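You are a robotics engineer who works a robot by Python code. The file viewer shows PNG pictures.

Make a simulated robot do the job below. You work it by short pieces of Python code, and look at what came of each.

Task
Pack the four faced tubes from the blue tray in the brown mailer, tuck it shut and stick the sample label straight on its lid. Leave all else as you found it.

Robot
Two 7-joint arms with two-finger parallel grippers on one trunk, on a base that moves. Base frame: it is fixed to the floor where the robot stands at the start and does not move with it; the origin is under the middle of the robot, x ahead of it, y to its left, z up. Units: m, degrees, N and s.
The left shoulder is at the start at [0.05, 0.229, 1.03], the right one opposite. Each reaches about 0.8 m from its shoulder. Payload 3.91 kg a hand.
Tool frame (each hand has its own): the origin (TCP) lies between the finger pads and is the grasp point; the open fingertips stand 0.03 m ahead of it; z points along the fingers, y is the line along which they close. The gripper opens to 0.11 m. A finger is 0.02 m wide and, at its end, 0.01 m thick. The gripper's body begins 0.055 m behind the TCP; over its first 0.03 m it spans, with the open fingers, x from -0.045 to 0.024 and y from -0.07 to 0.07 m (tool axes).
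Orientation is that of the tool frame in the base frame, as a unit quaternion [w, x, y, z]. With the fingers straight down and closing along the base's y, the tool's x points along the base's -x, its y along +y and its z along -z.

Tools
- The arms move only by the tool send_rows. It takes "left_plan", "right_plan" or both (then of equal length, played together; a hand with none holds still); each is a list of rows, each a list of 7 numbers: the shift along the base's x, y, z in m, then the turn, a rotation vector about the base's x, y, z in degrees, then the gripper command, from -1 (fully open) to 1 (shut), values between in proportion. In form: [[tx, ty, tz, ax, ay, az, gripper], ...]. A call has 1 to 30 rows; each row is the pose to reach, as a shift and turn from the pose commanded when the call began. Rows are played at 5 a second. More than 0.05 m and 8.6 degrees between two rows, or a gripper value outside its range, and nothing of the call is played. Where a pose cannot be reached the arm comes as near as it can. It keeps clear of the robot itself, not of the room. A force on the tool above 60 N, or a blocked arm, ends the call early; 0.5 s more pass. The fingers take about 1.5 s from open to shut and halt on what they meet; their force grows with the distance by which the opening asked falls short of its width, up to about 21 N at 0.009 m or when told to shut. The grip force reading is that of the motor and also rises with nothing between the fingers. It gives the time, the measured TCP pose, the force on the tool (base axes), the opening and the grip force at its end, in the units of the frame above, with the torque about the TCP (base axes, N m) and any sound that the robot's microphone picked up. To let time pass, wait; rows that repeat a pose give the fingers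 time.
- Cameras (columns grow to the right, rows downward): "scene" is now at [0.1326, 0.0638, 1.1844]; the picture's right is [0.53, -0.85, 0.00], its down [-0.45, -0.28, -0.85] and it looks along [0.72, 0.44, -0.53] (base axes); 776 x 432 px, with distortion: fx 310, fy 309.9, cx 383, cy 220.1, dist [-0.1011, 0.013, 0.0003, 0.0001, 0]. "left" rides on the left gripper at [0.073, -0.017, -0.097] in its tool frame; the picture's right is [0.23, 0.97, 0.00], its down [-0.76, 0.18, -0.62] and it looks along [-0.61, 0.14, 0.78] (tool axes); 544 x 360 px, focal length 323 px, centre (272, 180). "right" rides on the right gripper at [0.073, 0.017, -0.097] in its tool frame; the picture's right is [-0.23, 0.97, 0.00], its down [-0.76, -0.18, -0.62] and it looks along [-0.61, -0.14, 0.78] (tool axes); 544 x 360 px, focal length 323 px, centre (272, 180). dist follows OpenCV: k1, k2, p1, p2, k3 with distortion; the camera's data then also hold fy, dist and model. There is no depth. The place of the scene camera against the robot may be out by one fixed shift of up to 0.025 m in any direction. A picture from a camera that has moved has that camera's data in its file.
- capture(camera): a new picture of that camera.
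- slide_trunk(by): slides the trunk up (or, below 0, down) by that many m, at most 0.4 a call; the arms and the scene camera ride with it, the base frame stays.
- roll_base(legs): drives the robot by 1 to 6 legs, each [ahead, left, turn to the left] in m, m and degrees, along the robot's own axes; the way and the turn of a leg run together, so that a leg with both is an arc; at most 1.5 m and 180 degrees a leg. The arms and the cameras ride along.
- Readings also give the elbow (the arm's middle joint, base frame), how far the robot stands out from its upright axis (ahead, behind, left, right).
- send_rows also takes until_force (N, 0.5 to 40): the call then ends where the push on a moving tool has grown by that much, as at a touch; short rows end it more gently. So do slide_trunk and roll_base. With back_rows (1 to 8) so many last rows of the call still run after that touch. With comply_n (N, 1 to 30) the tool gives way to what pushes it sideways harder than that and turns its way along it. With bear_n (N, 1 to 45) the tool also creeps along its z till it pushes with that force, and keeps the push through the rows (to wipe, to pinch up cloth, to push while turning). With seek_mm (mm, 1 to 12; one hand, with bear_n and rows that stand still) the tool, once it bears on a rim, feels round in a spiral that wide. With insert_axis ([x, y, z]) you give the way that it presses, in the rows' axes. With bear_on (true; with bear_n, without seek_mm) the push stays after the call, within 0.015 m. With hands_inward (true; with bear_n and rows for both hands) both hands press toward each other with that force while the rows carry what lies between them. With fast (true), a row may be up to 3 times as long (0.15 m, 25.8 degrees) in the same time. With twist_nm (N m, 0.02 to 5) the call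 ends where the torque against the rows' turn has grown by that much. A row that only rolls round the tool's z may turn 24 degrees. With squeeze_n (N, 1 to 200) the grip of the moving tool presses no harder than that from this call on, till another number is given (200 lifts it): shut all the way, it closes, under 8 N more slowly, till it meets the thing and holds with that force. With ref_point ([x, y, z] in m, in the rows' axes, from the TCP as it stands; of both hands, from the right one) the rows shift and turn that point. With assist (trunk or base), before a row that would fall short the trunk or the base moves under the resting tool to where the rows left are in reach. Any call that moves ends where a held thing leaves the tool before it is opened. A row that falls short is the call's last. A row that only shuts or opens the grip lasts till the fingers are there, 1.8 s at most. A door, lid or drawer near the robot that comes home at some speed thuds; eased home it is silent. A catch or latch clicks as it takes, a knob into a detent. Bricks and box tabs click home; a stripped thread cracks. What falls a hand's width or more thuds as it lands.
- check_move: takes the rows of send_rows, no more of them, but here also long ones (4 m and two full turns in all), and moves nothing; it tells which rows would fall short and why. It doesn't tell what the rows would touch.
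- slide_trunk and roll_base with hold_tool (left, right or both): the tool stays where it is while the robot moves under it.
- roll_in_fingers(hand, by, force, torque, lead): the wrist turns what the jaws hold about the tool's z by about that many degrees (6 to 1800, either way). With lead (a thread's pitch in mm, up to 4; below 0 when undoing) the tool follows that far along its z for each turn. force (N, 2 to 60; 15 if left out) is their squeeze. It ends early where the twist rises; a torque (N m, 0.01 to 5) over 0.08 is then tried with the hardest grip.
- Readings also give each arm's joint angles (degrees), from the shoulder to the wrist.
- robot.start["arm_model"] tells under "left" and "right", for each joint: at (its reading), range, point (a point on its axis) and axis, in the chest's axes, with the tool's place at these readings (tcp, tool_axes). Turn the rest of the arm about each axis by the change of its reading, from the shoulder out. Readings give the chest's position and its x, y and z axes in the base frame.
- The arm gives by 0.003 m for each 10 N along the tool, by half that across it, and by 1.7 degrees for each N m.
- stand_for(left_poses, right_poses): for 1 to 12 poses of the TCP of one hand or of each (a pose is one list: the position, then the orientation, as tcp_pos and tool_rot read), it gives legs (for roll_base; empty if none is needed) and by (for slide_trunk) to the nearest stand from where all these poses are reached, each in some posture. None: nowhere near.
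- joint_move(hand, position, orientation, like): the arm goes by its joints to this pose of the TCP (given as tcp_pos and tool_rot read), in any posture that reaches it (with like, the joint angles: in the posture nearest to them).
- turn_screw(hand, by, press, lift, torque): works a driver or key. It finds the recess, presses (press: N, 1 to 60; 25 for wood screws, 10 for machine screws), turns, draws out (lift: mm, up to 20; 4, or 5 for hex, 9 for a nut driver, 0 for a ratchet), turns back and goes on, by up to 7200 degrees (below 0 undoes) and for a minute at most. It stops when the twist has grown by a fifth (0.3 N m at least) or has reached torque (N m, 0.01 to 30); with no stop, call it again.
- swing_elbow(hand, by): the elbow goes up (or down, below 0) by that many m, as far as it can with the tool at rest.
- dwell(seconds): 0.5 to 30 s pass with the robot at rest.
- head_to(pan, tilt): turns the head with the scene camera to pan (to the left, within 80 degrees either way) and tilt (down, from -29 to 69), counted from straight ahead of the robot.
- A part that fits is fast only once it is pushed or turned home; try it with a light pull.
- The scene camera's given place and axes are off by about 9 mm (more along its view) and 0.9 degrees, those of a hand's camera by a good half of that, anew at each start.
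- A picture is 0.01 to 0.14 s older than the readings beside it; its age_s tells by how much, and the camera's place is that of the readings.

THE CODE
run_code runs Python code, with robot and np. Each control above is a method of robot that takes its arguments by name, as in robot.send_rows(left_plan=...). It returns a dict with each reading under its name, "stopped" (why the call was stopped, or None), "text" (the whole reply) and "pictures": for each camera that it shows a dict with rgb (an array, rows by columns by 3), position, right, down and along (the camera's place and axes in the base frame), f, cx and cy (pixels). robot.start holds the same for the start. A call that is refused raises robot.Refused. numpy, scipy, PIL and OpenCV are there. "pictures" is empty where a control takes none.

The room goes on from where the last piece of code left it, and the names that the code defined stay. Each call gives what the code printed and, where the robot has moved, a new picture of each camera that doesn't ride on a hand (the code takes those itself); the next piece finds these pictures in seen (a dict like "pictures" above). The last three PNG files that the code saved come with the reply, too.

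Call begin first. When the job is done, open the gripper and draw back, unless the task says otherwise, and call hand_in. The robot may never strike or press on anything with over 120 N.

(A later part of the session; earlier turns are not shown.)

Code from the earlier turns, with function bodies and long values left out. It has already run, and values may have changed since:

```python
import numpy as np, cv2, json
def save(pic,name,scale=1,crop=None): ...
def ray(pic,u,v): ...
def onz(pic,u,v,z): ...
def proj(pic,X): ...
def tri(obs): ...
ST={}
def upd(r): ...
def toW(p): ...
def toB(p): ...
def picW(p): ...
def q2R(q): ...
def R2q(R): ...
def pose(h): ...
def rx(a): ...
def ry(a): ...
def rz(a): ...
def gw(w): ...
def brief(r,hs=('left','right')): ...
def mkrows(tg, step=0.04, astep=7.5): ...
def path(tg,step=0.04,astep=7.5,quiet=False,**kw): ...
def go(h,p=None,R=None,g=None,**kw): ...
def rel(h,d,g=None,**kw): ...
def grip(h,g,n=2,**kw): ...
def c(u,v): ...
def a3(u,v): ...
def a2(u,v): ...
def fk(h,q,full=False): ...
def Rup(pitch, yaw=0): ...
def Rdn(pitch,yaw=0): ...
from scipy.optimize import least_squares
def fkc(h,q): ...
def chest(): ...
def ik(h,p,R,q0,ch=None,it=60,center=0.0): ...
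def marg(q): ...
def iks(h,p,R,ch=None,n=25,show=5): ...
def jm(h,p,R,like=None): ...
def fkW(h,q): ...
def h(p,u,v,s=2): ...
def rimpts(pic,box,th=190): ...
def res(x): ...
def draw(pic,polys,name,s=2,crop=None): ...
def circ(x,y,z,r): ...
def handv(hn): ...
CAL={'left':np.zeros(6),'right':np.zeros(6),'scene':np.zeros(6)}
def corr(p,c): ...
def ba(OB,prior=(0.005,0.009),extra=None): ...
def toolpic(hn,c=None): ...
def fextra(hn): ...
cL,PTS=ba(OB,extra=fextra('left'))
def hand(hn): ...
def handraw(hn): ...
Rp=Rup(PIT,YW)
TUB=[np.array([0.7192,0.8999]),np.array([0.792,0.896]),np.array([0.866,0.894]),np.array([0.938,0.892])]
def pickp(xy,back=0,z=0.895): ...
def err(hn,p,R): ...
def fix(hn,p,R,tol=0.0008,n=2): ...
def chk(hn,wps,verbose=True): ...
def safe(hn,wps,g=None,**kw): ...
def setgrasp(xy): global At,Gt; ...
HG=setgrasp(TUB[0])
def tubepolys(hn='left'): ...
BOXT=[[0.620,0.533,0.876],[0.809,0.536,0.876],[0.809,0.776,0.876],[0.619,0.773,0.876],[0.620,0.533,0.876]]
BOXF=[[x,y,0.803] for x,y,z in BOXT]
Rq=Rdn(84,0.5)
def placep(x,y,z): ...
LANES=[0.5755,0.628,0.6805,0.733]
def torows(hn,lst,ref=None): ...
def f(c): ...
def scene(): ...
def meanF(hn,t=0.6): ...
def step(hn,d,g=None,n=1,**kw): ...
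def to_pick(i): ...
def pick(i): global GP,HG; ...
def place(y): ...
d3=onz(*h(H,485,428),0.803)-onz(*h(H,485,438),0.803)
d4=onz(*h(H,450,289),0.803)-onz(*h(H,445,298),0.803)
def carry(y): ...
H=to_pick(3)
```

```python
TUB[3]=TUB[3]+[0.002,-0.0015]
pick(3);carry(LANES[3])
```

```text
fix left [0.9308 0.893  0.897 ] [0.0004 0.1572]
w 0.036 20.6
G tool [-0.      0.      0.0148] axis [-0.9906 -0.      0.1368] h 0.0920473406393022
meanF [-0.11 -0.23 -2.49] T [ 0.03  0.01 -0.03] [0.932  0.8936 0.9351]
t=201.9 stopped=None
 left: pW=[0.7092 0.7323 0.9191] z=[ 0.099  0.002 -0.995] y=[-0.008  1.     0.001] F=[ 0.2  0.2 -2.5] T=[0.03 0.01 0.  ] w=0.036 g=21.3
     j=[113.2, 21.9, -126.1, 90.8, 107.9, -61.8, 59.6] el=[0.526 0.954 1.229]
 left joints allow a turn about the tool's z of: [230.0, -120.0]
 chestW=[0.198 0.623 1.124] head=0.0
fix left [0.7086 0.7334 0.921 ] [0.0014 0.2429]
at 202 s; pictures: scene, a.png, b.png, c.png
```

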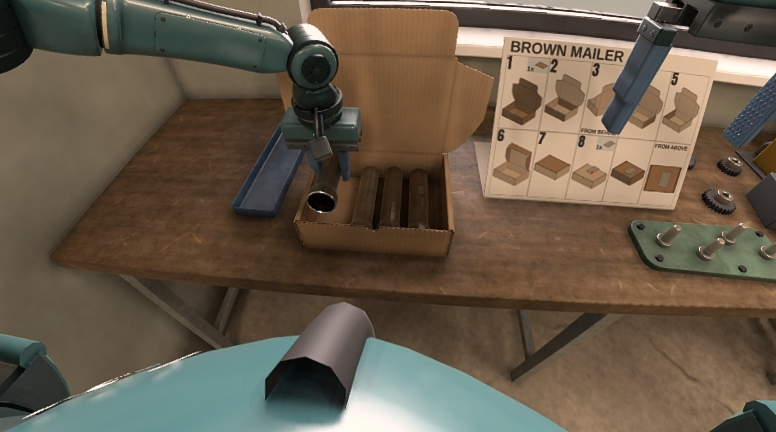

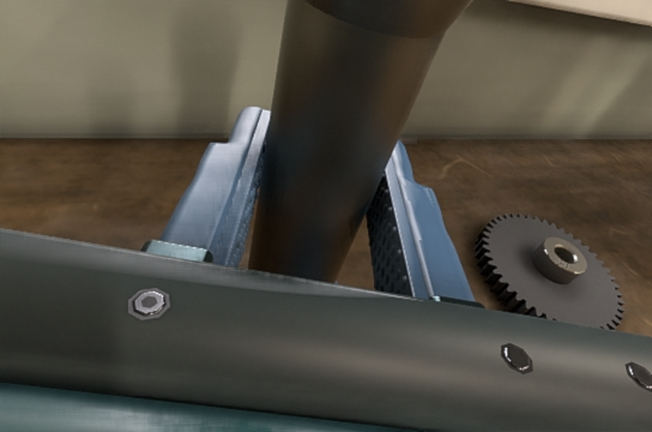

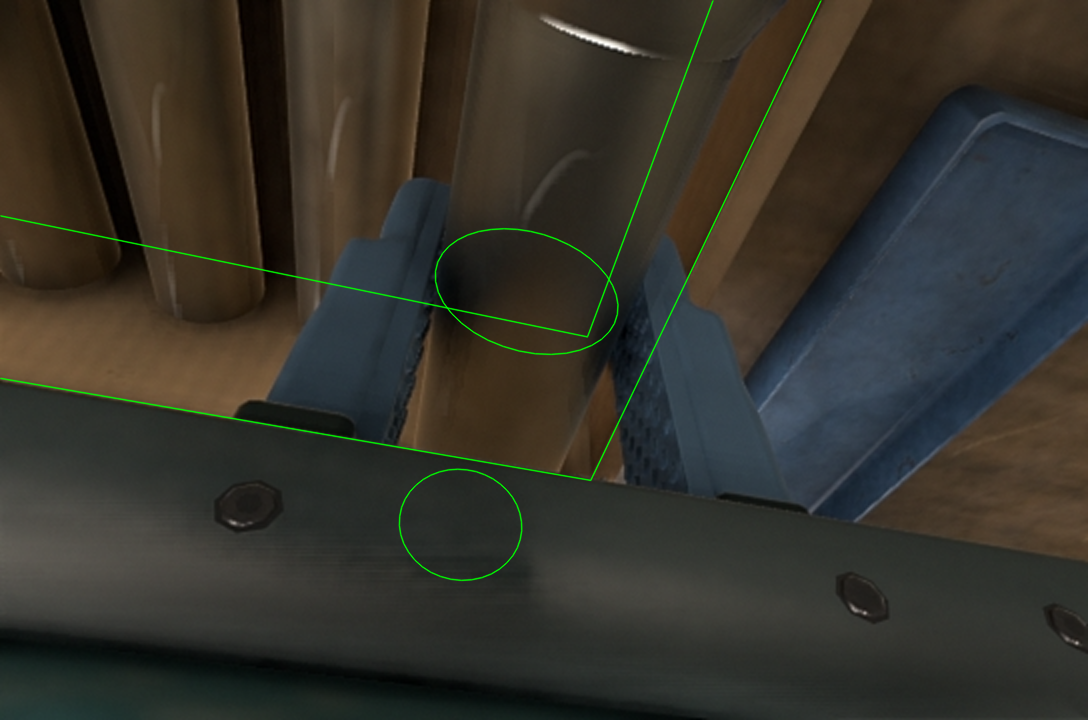

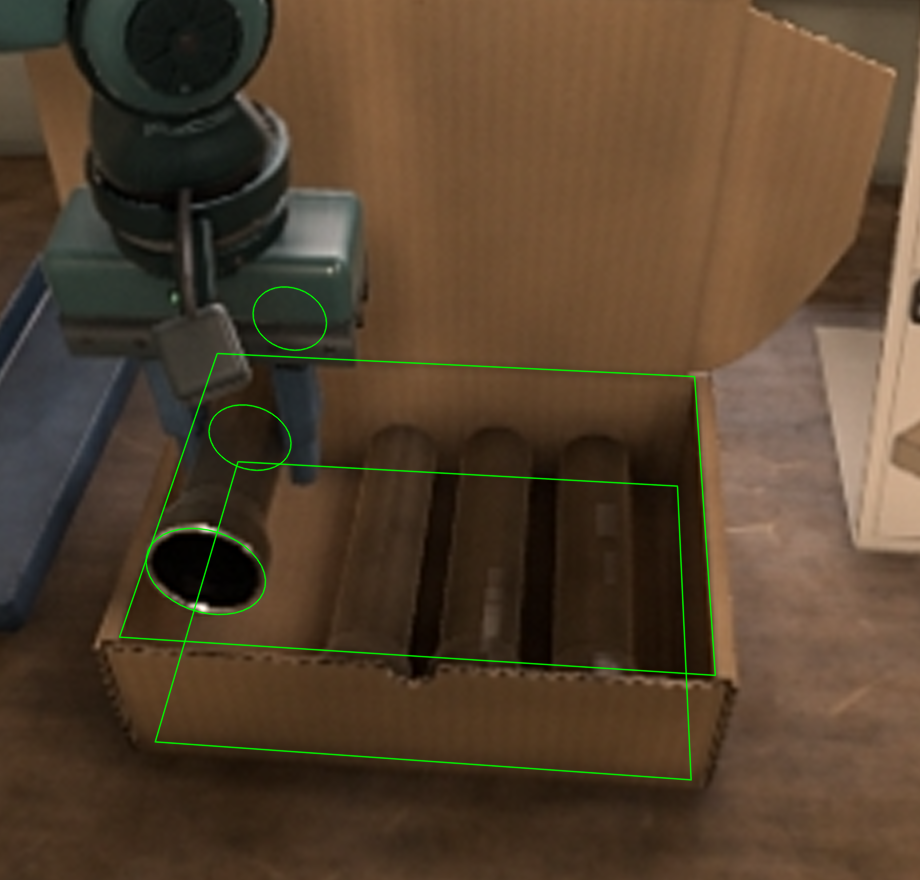

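```python
place(LANES[3])
go('left',[0.60,0.655,1.03],Rdn(90),g=-1,quiet=True)
H=hand('left');draw(H,[BOXT],'a.png')
robot.head_to(pan=5,tilt=35)
safe('left',[([0.60,0.75,1.03],Rup(88,90)),([0.60,0.85,1.05],Rup(75,0))],quiet=True)
S=scene();save(S,'c.png',4,(260,50,510,360))
```

```text
!! left off target by 0.0034 m 0.5 deg
fix left [0.7137 0.7332 0.8448] [0.0009 0.4205]
meanF [-0.07 -0.2  -2.9 ] T [ 0.    0.01 -0.01] [0.7139 0.7331 0.8449]
meanF [ 0.04 -0.18 -2.64] T [0.02 0.03 0.01] [0.7116 0.7347 0.8359]
G [0.7132 0.7346 0.8212]
meanF [ 0.23 -0.05 -3.08] T [0.01 0.05 0.02] [0.7122 0.7325 0.835 ]
at 223 s; pictures: scene, b.png, a.png, c.png
```

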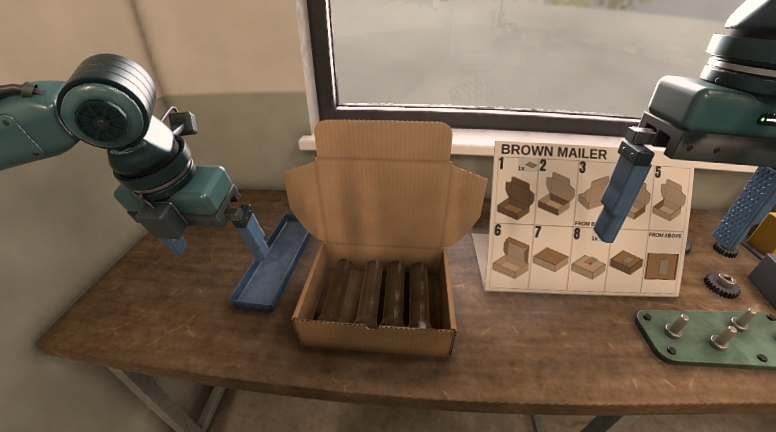

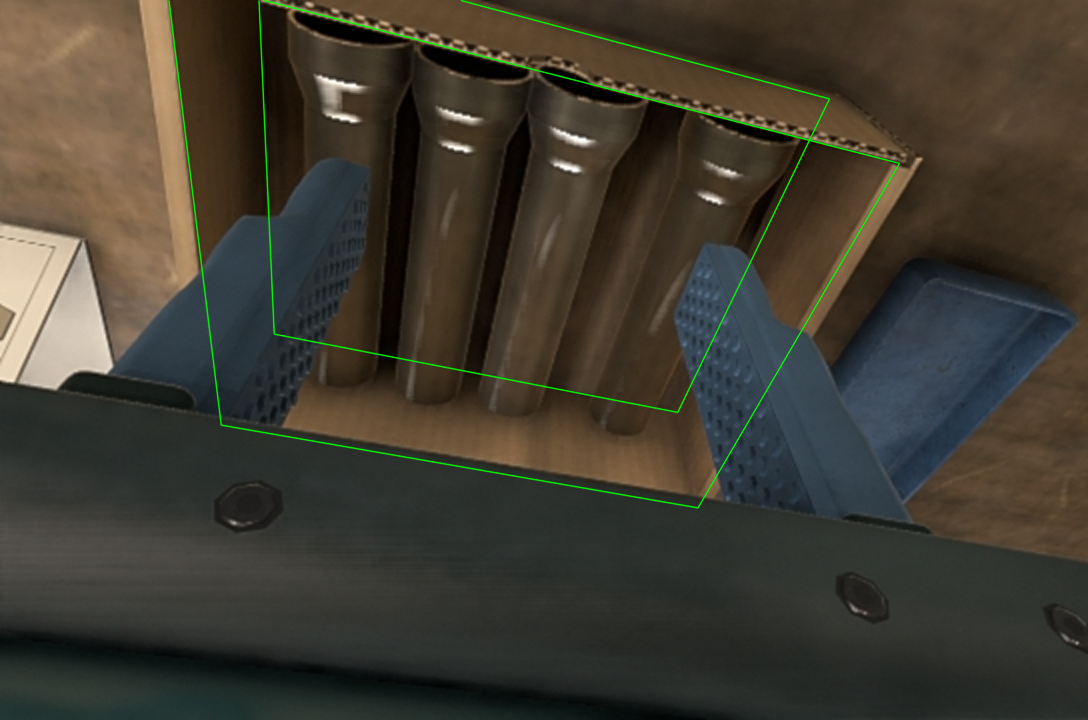

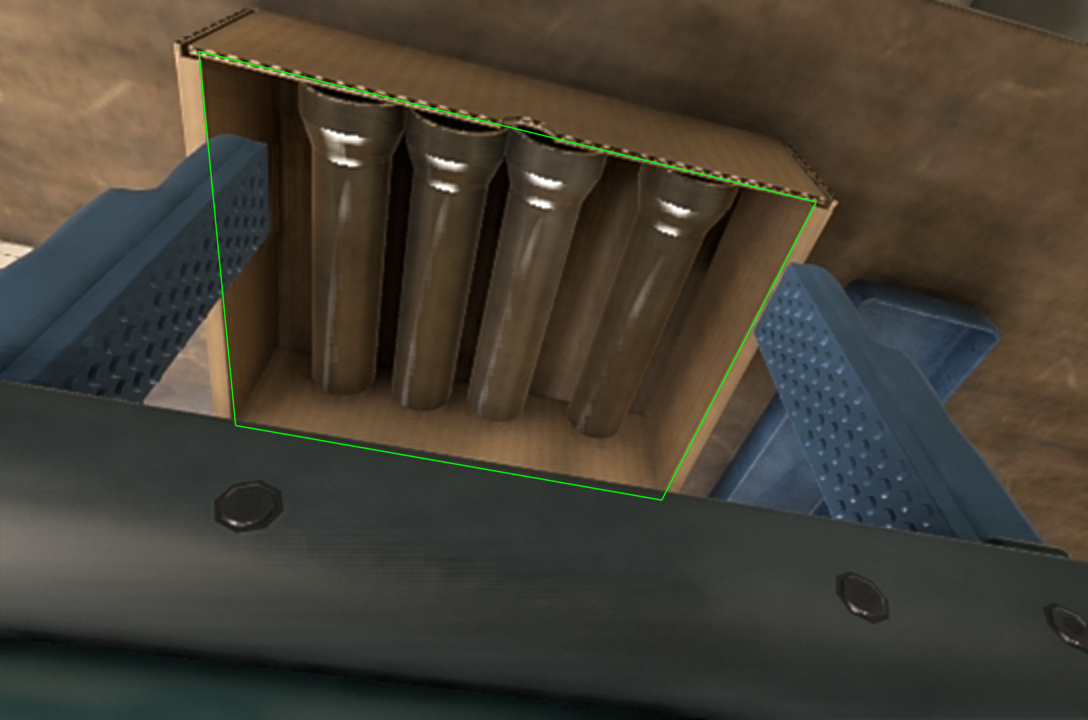

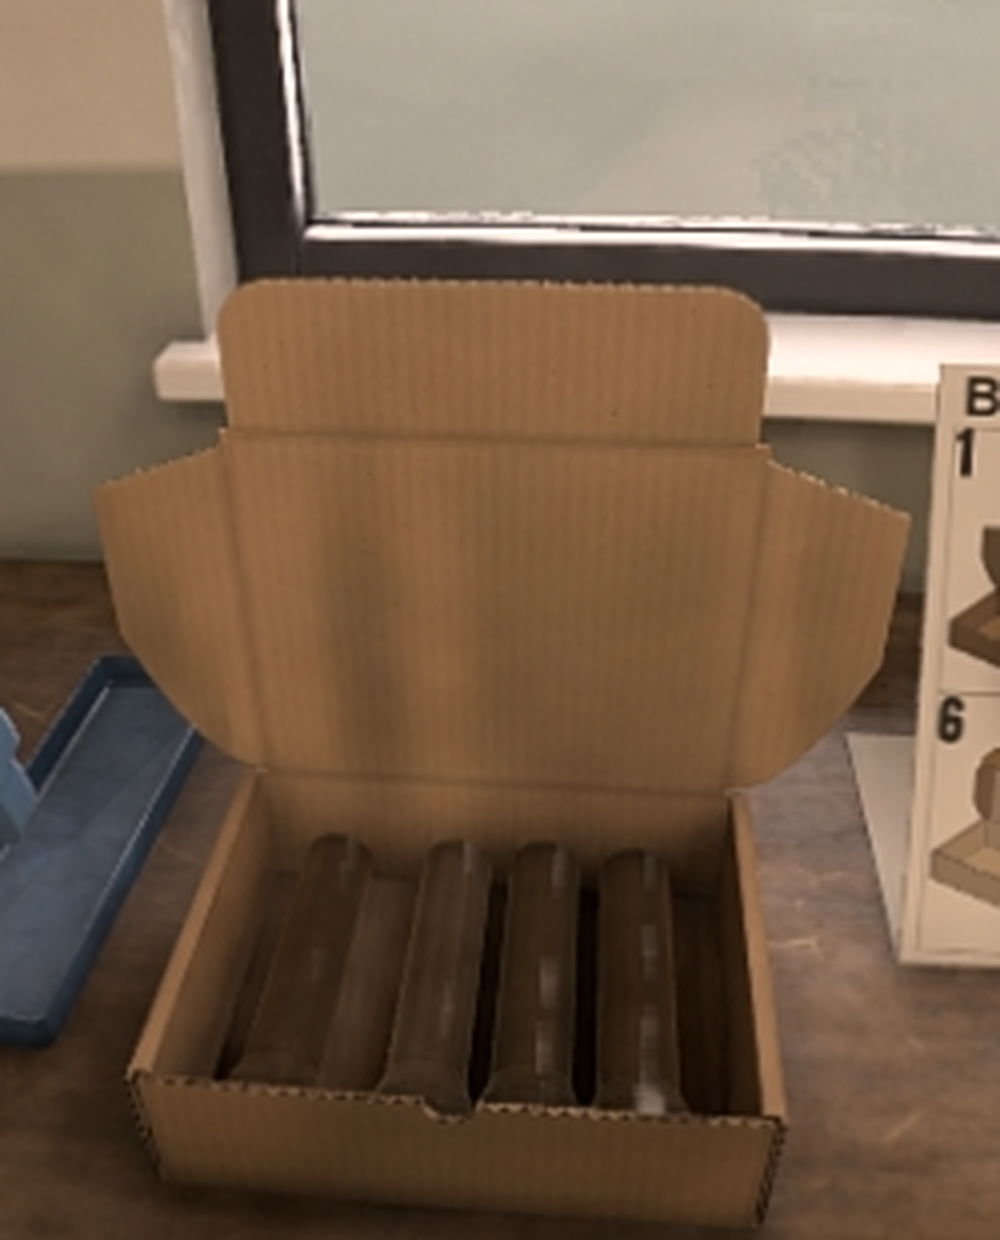

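```python
Sraw=picW(robot.capture(camera='scene')['pictures']['scene'])
def s4(u,v): return [(u+.5)/4-.5+260,(v+.5)/4-.5+50]
KP=[(PTS['FLt'],128,1076),(PTS['FRt'],787,1119),(PTS['BLt'],250,772),(PTS['BRt'],748,795),([0.6165,0.782,0.80],160,1180),([0.6185,0.524,0.80],764,1225),([0.809,0.776,0.803],272,871)]
c0=CAL['scene'].copy()
def f(c): return np.concatenate([proj(corr(Sraw,c),np.array(X))[0]-s4(u,v) for X,u,v in KP]+[(c[:3]-c0[:3])/0.008*0.7,(c[3:]-c0[3:])/0.008*0.7])
s=least_squares(f,c0,x_scale=0.01);print(s.x,s.fun.round(1));CAL['scene']=s.x
S=corr(Sraw,s.x)
def onplane(pic,u,v,p0,n):
    o,d=ray(pic,u,v);n=np.array(n,float);return o+d*((np.array(p0)-o)@n)/(d@n)
LP={'hingeL':(268,772),'hingeR':(727,792),'lidTL':(220,430),'lidTR':(768,446),'creaseTL':(232,440),'creaseTR':(759,456),'flapLtip':(95,488),'flapLlow':(121,636),'flapRtip':(910,516),'flapRlow':(880,668),'tuckTopL':(255,281),'tuckTopR':(725,289),'tuckSideL':(219,330),'tuckSideR':(768,335),'flapLroot':(222,447),'flapRroot':(769,460)}
for tilt in(0,2):
  print('tilt',tilt)
  for k,uv in LP.items(): print(' ',k,onplane(S,*s4(*uv),[0.8095,0.655,0.877],[np.cos(np.radians(tilt)),0,np.sin(np.radians(tilt))]))
safe('left',[([0.70,0.95,1.06],Rup(20,-45))])
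H=hand('left');save(H,'a.png',2)
```

```text
[ 0.0277  0.0101 -0.0253  0.008  -0.0171  0.0001] [ 0.1 -0.5 -0.   0.3 -0.5 -0.9 -0.7 -1.1  0.4  0.4 -0.4  0.9  1.3  0.8
 -0.3  0.  -0.1  0.3  0.5  0.1]
tilt 0
  hingeL [0.8095 0.7728 0.8752]
  hingeR [0.8095 0.5375 0.8787]
  lidTL [0.8095 0.7726 1.065 ]
  lidTR [0.8095 0.5382 1.0654]
  creaseTL [0.8095 0.7678 1.0604]
  creaseTR [0.8095 0.5414 1.0607]
  flapLtip [0.8095 0.8354 1.0354]
  flapLlow [0.8095 0.8376 0.9556]
  flapRtip [0.8095 0.4743 1.0358]
  flapRlow [0.8095 0.4744 0.9573]
  tuckTopL [0.8095 0.7496 1.1305]
  tuckTopR [0.8095 0.5618 1.1309]
  tuckSideL [0.8095 0.7673 1.1098]
  tuckSideR [0.8095 0.5432 1.113 ]
  flapLroot [0.8095 0.7728 1.057 ]
  flapRroot [0.8095 0.5371 1.0591]
tilt 2
  hingeL [0.8096 0.7728 0.8752]
  hingeR [0.8094 0.5375 0.8788]
  lidTL [0.8028 0.7703 1.0679]
  lidTR [0.8028 0.5391 1.0683]
  creaseTL [0.803  0.7656 1.0633]
  creaseTR [0.803  0.5423 1.0636]
  flapLtip [0.8039 0.8328 1.0382]
  flapLlow [0.8067 0.8362 0.9575]
  flapRtip [0.8039 0.4758 1.0386]
  flapRlow [0.8066 0.4752 0.9592]
  tuckTopL [0.8006 0.7469 1.1332]
  tuckTopR [0.8005 0.5625 1.1336]
  tuckSideL [0.8013 0.7645 1.1126]
  tuckSideR [0.8012 0.5442 1.1158]
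  flapLroot [0.8031 0.7706 1.0599]
  flapRroot [0.803  0.538  1.0619]
left hand would fall short: row 1 (row 1: joint 7 at its end (1 is at the shoulder); short by 0.046 m and 22.0 degrees; another posture of the arm reaches the last pose; with assist the robot looks for a place from which the rows are in reach)
Traceback (most recent call last):
  File "code35", line 15, in <module>
    safe('left',[([0.70,0.95,1.06],Rup(20,-45))])
    ~~~~^^^^^^^^^^^^^^^^^^^^^^^^^^^^^^^^^^^^^^^^^
  File "code21", line 8, in safe
    if not chk(hn,wps,False): raise RuntimeError('short')
                              ^^^^^^^^^^^^^^^^^^^^^^^^^^^
RuntimeError: short
at 223 s; pictures: scene
```

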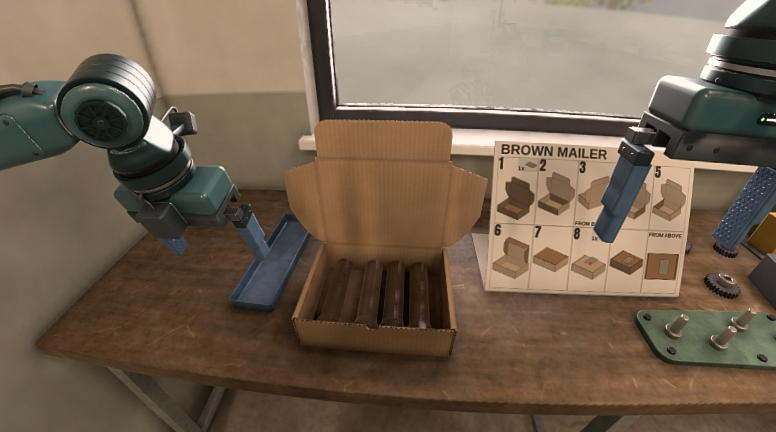

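```python
CRL=np.array([0.808,0.770]);CRR=np.array([0.808,0.540])
def flappose(side,th,pit,r=0.052,z=1.015,back=0):
    s=1 if side=='left' else -1;C=CRL if s==1 else CRR;t=np.radians(th)
    R=Rup(pit,s*(-90+th));p=np.array([C[0]-r*np.sin(t),C[1]+s*r*np.cos(t),z])-back*R[:,2]
    return p,R
def track(hn,poses,q0,ch=None):
    q=np.array(q0,float)
    for p,R in poses:
        q,e,pts=ik(hn,p,R,q,ch,center=0.5,it=30);print('  ',q.round(0),'m',round(marg(q)),'e',round(e,4),'el',pts[3].round(2))
print(ST['left_joint angles'],ST['right_joint angles'])
for side in('left','right'):
  for pit in(30,50):
    print(side,pit);s=iks(side,*flappose(side,0,pit),show=3)
    if s: track(side,[flappose(side,t,pit) for t in range(0,136,22)],s[0][0])
```

```text
[116.6, 60.7, -97.6, 124.4, 96.1, -88.5, -116.7] [123.1, 58.1, -86.5, 112.7, -60.1, 111.2, -119.0]
left 30
    [ 84.  36. -77.  47. -40.  83. -82.] marg 32 el [0.51 1.02 1.1 ]
    [ 80.  35. -68.  47. 132. -85. 100.] marg 30 el [0.51 1.02 1.08]
    [ 72.  31. -45.  47. -66.  92. -76.] marg 23 el [0.51 1.   1.05]
   [ 84.  36. -78.  47. -40.  83. -83.] m 32 e 0.0 el [0.51 1.02 1.1 ]
   [ 82.  53. -81.  80. -48.  51. -58.] m 64 e 0.0 el [0.45 1.09 1.1 ]
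   [ 93.  60. -95. 102. -81.  27. -10.] m 42 e 0.0 el [0.42 1.11 1.13]
   [  88.   57.  -91.  115. -136.   43.   55.] m 28 e 0.0 el [0.43 1.1  1.12]
   [  91.   45.  -93.  118. -150.   72.   82.] m 14 e 0.0 el [0.48 1.06 1.12]
   [ 104.   27. -108.  109. -141.   90.  107.] m 23 e 0.0 el [0.53 0.98 1.18]
   [ 110.   10. -117.   91. -122.   98.  122.] m 17 e 0.0 el [0.54 0.89 1.22]
left 50
    [ 81.  32. -59.  51. 106. -93. 110.] marg 22 el [0.52 1.   1.09]
    [ 81.  32. -59.  51. -75.  93. -70.] marg 22 el [0.52 1.   1.09]
    [ 107.  -12.  122.   51.  -87. -101.   59.] marg 11 el [0.55 0.8  1.2 ]
   [ 83.  32. -63.  51. 108. -91. 110.] m 24 e 0.0 el [0.52 1.   1.1 ]
   [ 79.  45. -65.  77. 103. -73. 141.] m 31 e 0.0 el [0.48 1.06 1.09]
   [ 78.  50. -66.  95.  86. -65. 172.] m 0 e 0.0219 el [0.46 1.08 1.09]
   [  44.    3.   -4.  105.   20. -110.  172.] m 0 e 0.0003 el [0.48 0.87 0.91]
   [  42.  -23.    4.  107.  -23. -107.  168.] m 0 e 0.0002 el [0.46 0.73 0.92]
   [  43.  -23.    2.  101.  -47. -102.  172.] m 0 e 0.1104 el [0.46 0.73 0.93]
   [  51.  -23.    7.   87.  -65. -104.  172.] m 0 e 0.2168 el [0.48 0.73 0.96]
right 30
    [ 88.  33. -89.  53. -33.  73. -80.] marg 42 el [0.52 0.24 1.11]
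    [ 74.  29. -56.  53. -60.  82. -71.] marg 33 el [0.52 0.26 1.06]
    [ 70.  25. -42.  53. 108. -87. 111.] marg 28 el [0.52 0.27 1.04]
   [ 87.  33. -87.  53. -34.  73. -80.] m 42 e 0.0 el [0.52 0.24 1.11]
   [ 90.  47. -92.  84. -46.  41. -53.] m 55 e 0.0 el [0.47 0.18 1.12]
   [ 107.   49. -115.  103.  -96.   17.   16.] m 32 e 0.0 el [0.46 0.17 1.18]
   [  92.   46.  -94.  114. -142.   49.   66.] m 22 e 0.0 el [0.48 0.18 1.13]
   [  97.   32. -101.  113. -148.   75.   91.] m 16 e 0.0 el [0.52 0.24 1.15]
   [ 107.   14. -111.  101. -134.   90.  112.] m 25 e 0.0 el [0.54 0.34 1.2 ]
   [ 109.   -2. -117.   80. -117.   98.  121.] m 17 e 0.0 el [0.54 0.42 1.21]
right 50
    [  99.   29. -103.   54.  -41.   74.  -72.] marg 41 el [0.53 0.26 1.16]
    [ 87.  28. -75.  54. -64.  82. -65.] marg 33 el [0.53 0.26 1.11]
    [ 84.  28. -68.  54. 110. -85. 116.] marg 30 el [0.53 0.27 1.1 ]
   [ 97.  29. -98.  54. -45.  75. -70.] m 40 e 0.0 el [0.53 0.26 1.16]
   [ 100.   40. -100.   79.  -59.   55.  -37.] m 47 e 0.0 el [0.49 0.21 1.16]
   [ 105.   43. -104.   95.  -83.   46.    6.] m 43 e 0.0 el [0.48 0.2  1.18]
   [ 106.   39. -104.  103. -108.   54.   49.] m 41 e 0.0 el [0.49 0.21 1.19]
   [ 106.   29. -103.  103. -117.   71.   78.] m 41 e 0.0 el [0.52 0.26 1.2 ]
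   [ 108.   17. -105.   93. -114.   84.   99.] m 31 e 0.0 el [0.54 0.32 1.21]
   [ 109.    3. -109.   76. -104.   92.  112.] m 23 e 0.0 el [0.54 0.39 1.22]
at 223 s; pictures: none, as the robot has not moved
```

```python
def handpts(w=0.11):
    P=[]
    for sy in(-1,1):
        for x in(-.01,.01):
            for z in(0.03,0.0,-0.03): P+= [[x,sy*w/2,z],[x,sy*(w/2+0.013),z]]
        for x in(-.045,.024):
            for z in(-.055,-.085,-.11): P+=[[x,sy*0.072,z],[x,sy*0.035,z],[x,0,z]]
    for d in np.r_[np.eye(3),-np.eye(3)]: P.append(np.array([0.078,0,-0.1])+d*[0.025,0.042,0.025])
    return np.array(P)
OBST={'lid':([0.795,0.47,0.87],[0.815,0.84,1.135]),'box':([0.615,0.52,0.8],[0.815,0.785,0.88]),'table':([0.565,-1.1,0.75],[1.2,1.25,0.803]),'wallL':([-2,1.29,0],[2,2,3]),'wallB':([1.12,-2,0],[2,2,3]),
'tray':([0.68,0.84,0.8],[0.99,0.95,0.825])}
for k in range(8):
    OBST['card%d'%k]=([0.76+0.02*k,0.01,0.8],[0.785+0.02*k,0.45,0.8+0.034*(k+1)])
def dbox(P,b): return np.linalg.norm(np.maximum(0,np.maximum(np.array(b[0])-P,P-np.array(b[1]))),axis=1)
def clear(hn,q,w=0.11,skip=()):
    P,R,pts=fkW(hn,q);H_=handpts(w)@R.T+P
    A=np.r_[np.linspace(pts[1],pts[3],6),np.linspace(pts[3],pts[5],8),np.linspace(pts[5],P-0.11*R[:,2],3)]
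    d={k:min(dbox(H_,b).min(),dbox(A,b).min()-0.055) for k,b in OBST.items() if k not in skip}
    k=min(d,key=d.get);return k,round(float(d[k]),3)
def simj(hn,q1,q0=None,n=11,skip=()):
    q0=np.array(ST[hn+'_joint angles'] if q0 is None else q0,float)
    for t in np.linspace(0,1,n):
        q=q0+(np.array(q1)-q0)*t;P,R,pts=fkW(hn,q);print('  ',P.round(3),R[:,2].round(2),pts[3].round(2),clear(hn,q,skip=skip))
pL,RL=np.array([0.76,0.95,1.09]),Rup(45,-80)
qL,e,_=ik('left',pL,RL,[95,45,-90,70,-45,70,-65],center=0.3);print(qL,e);simj('left',qL)
```

```text
[101.8105  54.2741 -90.0039  59.562  -45.889   87.6694 -70.776 ] 9.557554969827297e-08
   [0.6   0.851 1.048] [ 0.26 -0.01 -0.97] [0.4  1.11 1.2 ] ('wallL', 0.124)
   [0.689 0.838 1.086] [ 0.58 -0.15 -0.8 ] [0.41 1.11 1.19] ('lid', 0.078)
   [0.76  0.838 1.143] [ 0.82 -0.24 -0.52] [0.41 1.11 1.19] ('lid', 0.019)
   [0.805 0.842 1.205] [ 0.92 -0.32 -0.22] [0.41 1.11 1.19] ('lid', 0.055)
   [0.824 0.844 1.257] [ 0.9  -0.42  0.05] [0.42 1.1  1.18] ('lid', 0.078)
   [0.825 0.841 1.287] [ 0.8  -0.56  0.21] [0.42 1.1  1.18] ('lid', 0.1)
   [0.818 0.837 1.287] [ 0.66 -0.71  0.22] [0.43 1.1  1.18] ('lid', 0.101)
   [0.808 0.839 1.259] [ 0.53 -0.84  0.08] [0.43 1.1  1.17] ('lid', 0.083)
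   [0.798 0.856 1.208] [ 0.41 -0.9  -0.16] [0.44 1.09 1.17] ('lid', 0.056)
   [0.784 0.893 1.147] [ 0.28 -0.85 -0.45] [0.44 1.09 1.17] ('lid', 0.049)
   [0.76 0.95 1.09] [ 0.12 -0.7  -0.71] [0.44 1.09 1.16] ('lid', 0.092)
at 223 s; pictures: none, as the robot has not moved
```

```python
safe('left',[([0.60,0.90,1.14],Rup(75,0))])
pL,RL=np.array([0.72,0.96,1.14]),Rup(45,-75)
qL,e,_=ik('left',pL,RL,qL,center=0.3);print(qL,e);simj('left',qL)
```

```text
t=224.7 stopped=None
 left: pW=[0.6011 0.9004 1.1405] z=[ 0.255 -0.    -0.967] y=[-0.002 -1.    -0.   ] F=[-0.2 -0.2 -0.2] T=[ 0.   -0.02  0.01] w=0.1099 g=0.1
     j=[124.6, 63.3, -91.6, 113.9, 104.8, -101.0, -128.2] el=[0.377 1.118 1.213]
 left joints allow a turn about the tool's z of: [40.0, -300.0]
 chestW=[0.199 0.623 1.125] head=0.0
[108.39    62.5152 -89.1753  71.5824 -47.194   87.1484 -59.3847] 5.5286871109320434e-08
   [0.602 0.901 1.141] [ 0.26  0.   -0.97] [0.38 1.12 1.21] ('wallL', 0.115)
   [0.686 0.9   1.175] [ 0.61 -0.08 -0.79] [0.38 1.12 1.21] ('lid', 0.082)
   [0.752 0.91  1.23 ] [ 0.86 -0.12 -0.49] [0.38 1.12 1.21] ('lid', 0.095)
   [0.791 0.92  1.294] [ 0.98 -0.15 -0.15] [0.39 1.12 1.2 ] ('wallL', 0.116)
   [0.802 0.921 1.349] [ 0.96 -0.24  0.16] [0.39 1.12 1.2 ] ('wallL', 0.116)
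   [0.795 0.91  1.381] [ 0.85 -0.4   0.35] [0.39 1.12 1.2 ] ('wallL', 0.116)
   [0.781 0.891 1.38 ] [ 0.7  -0.61  0.38] [0.39 1.12 1.19] ('wallL', 0.116)
   [0.767 0.876 1.345] [ 0.57 -0.79  0.23] [0.4  1.12 1.19] ('wallL', 0.117)
   [0.756 0.878 1.284] [ 0.45 -0.89 -0.05] [0.4  1.12 1.18] ('wallL', 0.117)
   [0.742 0.906 1.209] [ 0.34 -0.85 -0.39] [0.4  1.12 1.18] ('lid', 0.088)
   [0.72 0.96 1.14] [ 0.18 -0.68 -0.71] [0.4  1.12 1.18] ('lid', 0.108)
at 225 s; pictures: scene
```

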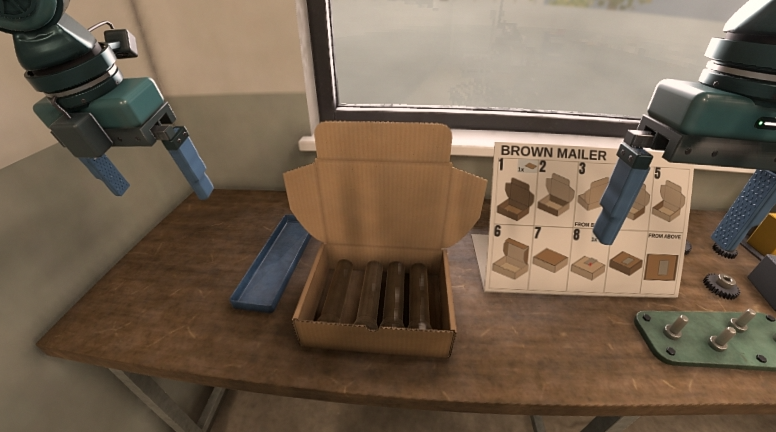

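```python
def lidpolys(phi=90,thL=0,thR=0,thT=0,x0=0.8095,z0=0.877):
    a=np.radians(phi);u=np.array([-np.cos(a),0,np.sin(a)]);n=np.array([-np.sin(a),0,-np.cos(a)]) # n: inner normal
    O=np.array([x0,0,z0]);Y=np.array([0,1.,0]);out=[]
    out.append([O+Y*0.54,O+Y*0.54+u*0.187,O+Y*0.77+u*0.187,O+Y*0.77])
    for y,s,th in((0.77,1,thL),(0.54,-1,thR)):
        t=np.radians(th);d=s*Y*np.cos(t)+n*np.sin(t)
        out.append([O+Y*y+u*a_+d*b_ for a_,b_ in[(0.183,0),(0.159,0.066),(0.079,0.066),(0.035,0.046),(0.01,0.024),(0,0)]])
    t=np.radians(thT);d=u*np.cos(t)+n*np.sin(t)
    out.append([O+u*0.187+Y*y+d*b_ for y,b_ in[(0.543,0),(0.543,0.048),(0.561,0.066),(0.749,0.066),(0.767,0.048),(0.767,0)]])
    return out
jm('left',pL,RL,qL)
H=hand('left');draw(H,lidpolys(),'a.png')
p,R=flappose('left',0,45,back=0.075)
safe('left',[(p+[0,0.02,0.02],R),(p,R)],g=gw(0.05))
H2=hand('left');draw(H2,lidpolys(),'b.png')
```

```text
t=229.3 stopped=None
 left: pW=[0.7201 0.9602 1.1382] z=[ 0.185 -0.687 -0.703] y=[-0.966 -0.258 -0.002] F=[-1.  -1.3  0.8] T=[ 0.03  0.01 -0.02] w=0.1099 g=0.1
     j=[106.7, 62.4, -86.4, 71.3, -48.2, 87.8, -59.0] el=[0.403 1.117 1.171]
 chestW=[0.199 0.623 1.123] head=0.0
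t=230.8 stopped=None
 left: pW=[0.8069 0.8754 1.0688] z=[-0.001 -0.701 -0.713] y=[-1.     0.001 -0.   ] F=[-0.6 -0.3  0.1] T=[-0.   -0.03 -0.01] w=0.0497 g=0.1
     j=[96.9, 35.6, -86.0, 40.7, -48.0, 93.1, -79.7] el=[0.512 1.019 1.157]
 left joints allow a turn about the tool's z of: [90.0, -260.0]
 chestW=[0.199 0.623 1.123] head=0.0
at 231 s; pictures: scene, a.png, b.png
```

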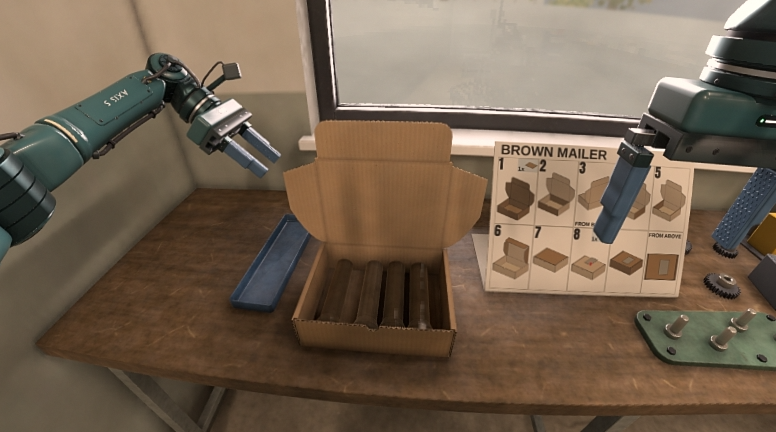

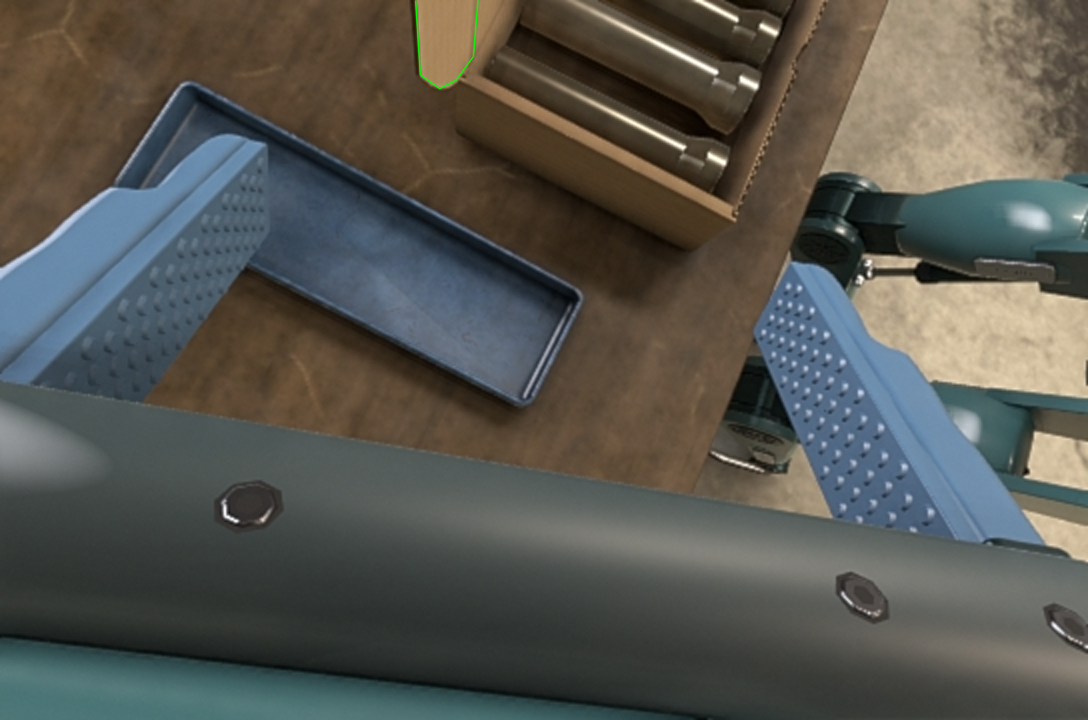

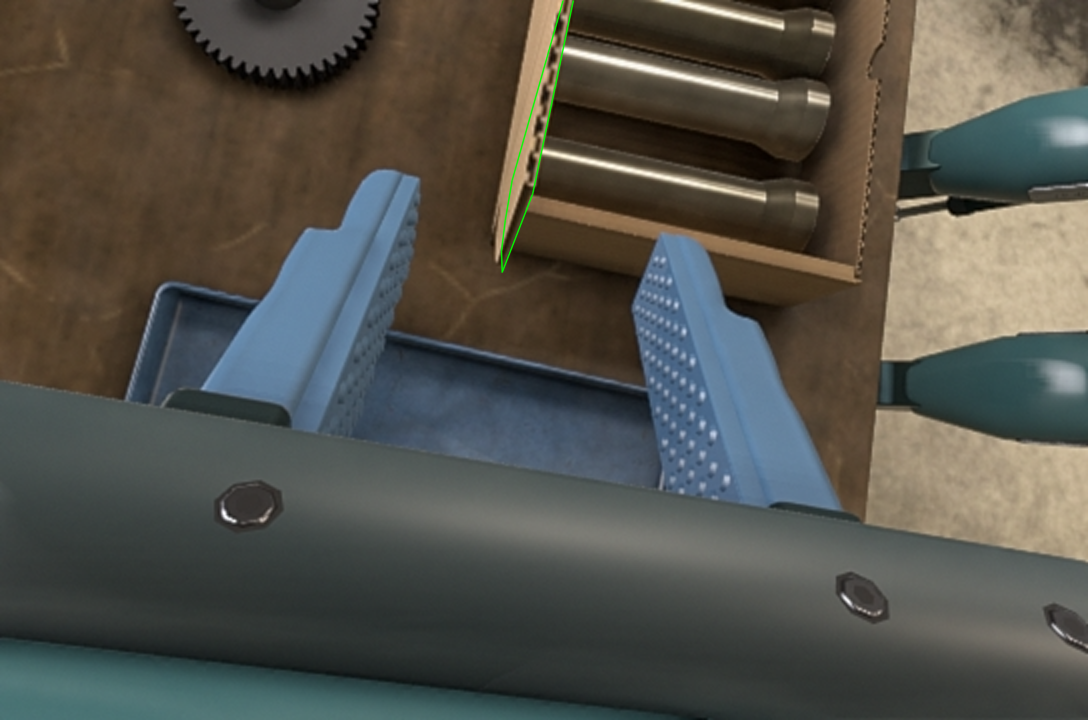

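```python
CRL=np.array([0.8105,0.770]);CRR=np.array([0.8105,0.540])
p,R=flappose('left',0,45);go('left',p,R,step=0.012,quiet=True);fix('left',p,R,n=1)
grip('left',gw(0.005),n=3)
save(hand('left'),'a.png',1.5)
for t0 in(0,30):
    path({'left':[(*flappose('left',t,45),None) for t in range(t0+5,t0+31,5)]},quiet=True);meanF('left')
save(hand('left'),'b.png',1.5)
S=scene();draw(S,lidpolys(90,60),'c.png',4,(260,90,510,360))
```

```text
fix left [0.8104 0.8208 1.0148] [0.0012 0.1304]
t=234.6 stopped=None
 left: pW=[0.8107 0.8204 1.0146] z=[-0.003 -0.709 -0.706] y=[-1.    -0.003  0.008] F=[ 0.3  0.9 -0.4] T=[ 0.03 -0.01  0.01] w=0.0046 g=0.1
     j=[90.9, 34.5, -85.8, 48.9, -48.7, 82.9, -76.5] el=[0.516 1.011 1.13 ]
 left_mean force: [-0.17, 0.0, -0.01]
 right_mean force: [-0.03, 0.15, -0.06]
 left joints allow a turn about the tool's z of: [100.0, -270.0]
 chestW=[0.199 0.623 1.123] head=0.0
meanF [0.45 2.4  0.  ] T [ 0.01  0.05 -0.1 ] [0.7841 0.8165 1.0162]
meanF [ 0.09  2.73 -0.08] T [-0.01  0.01 -0.05] [0.7655 0.7951 1.0157]
at 239 s; pictures: scene, a.png, b.png, c.png
```

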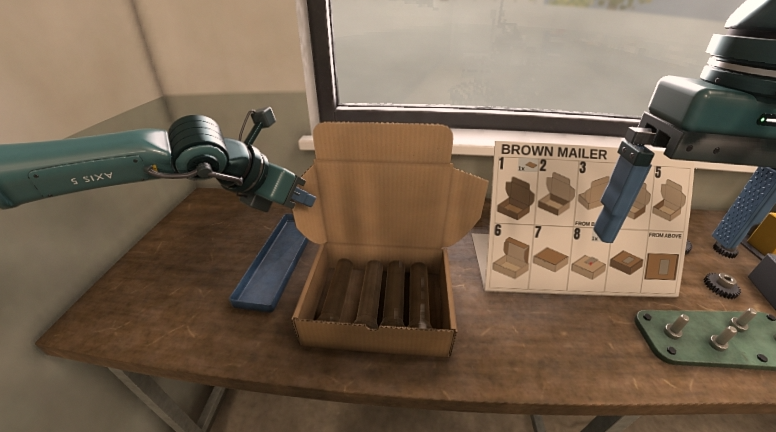

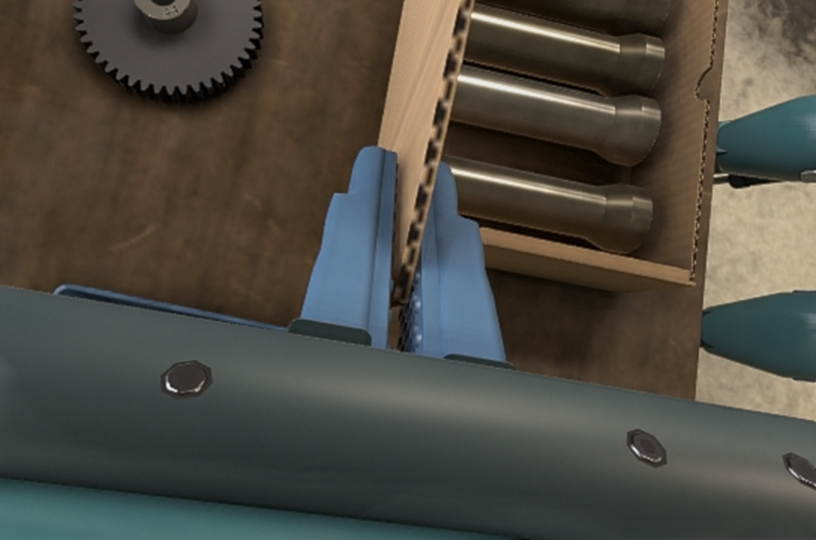

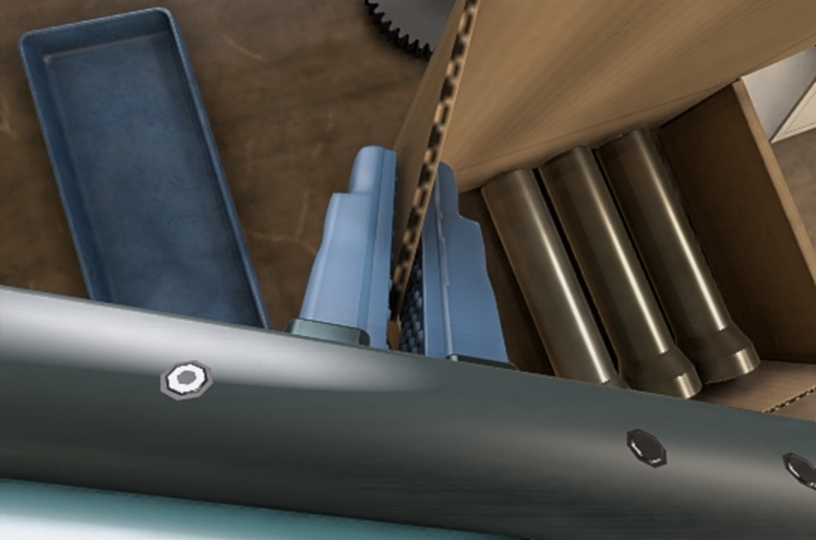

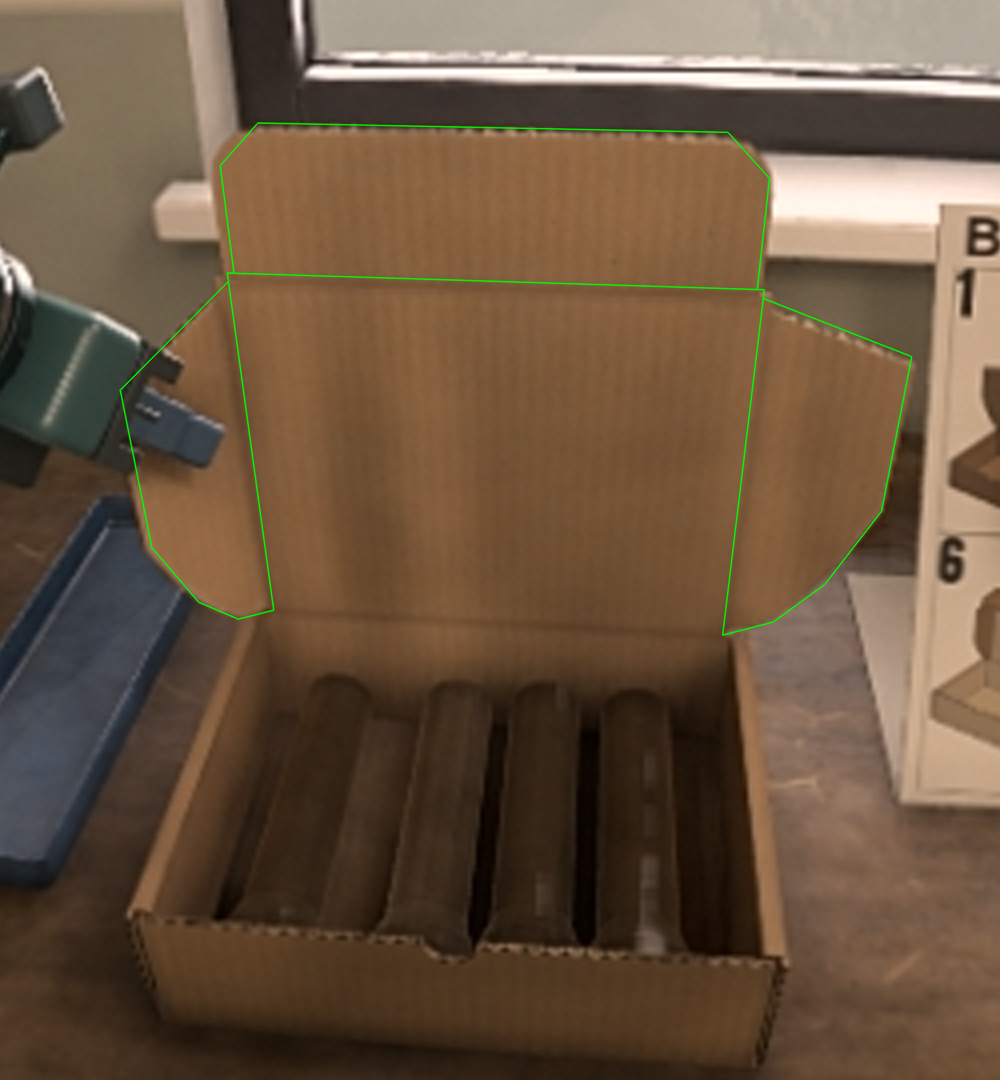

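```python
def swing(side,t0,t1,pit=45,d=5,g=None,**kw):
    n=max(1,int(round(abs(t1-t0)/d)));wps=[flappose(side,t,pit,**kw) for t in np.linspace(t0,t1,n+1)[1:]]
    safe(side,wps,g=g,quiet=True);return meanF(side)
swing('left',60,90);swing('left',90,115)
print(ST['left_joint angles'])
save(hand('left'),'a.png',1.5)
swing('left',115,100,g=gw(0.035));step('left',[0,0,0],n=3)
H=hand('left');draw(H,lidpolys(90,90),'b.png')
S=scene();draw(S,lidpolys(90,90),'c.png',4,(260,90,510,360))
```

```text
meanF [0.36 3.24 0.27] T [-0.04 -0.02  0.  ] [0.7574 0.7702 1.0145]
meanF [0.2  4.6  0.31] T [ 0.02 -0.03  0.04] [0.7638 0.7492 1.014 ]
[107.1, 24.8, -106.9, 99.4, -121.0, 86.1, 102.2]
meanF [ 0.26  0.69 -0.22] T [-0.03 -0.01 -0.04] [0.7595 0.76   1.0169]
at 246 s; pictures: scene, a.png, b.png, c.png
```

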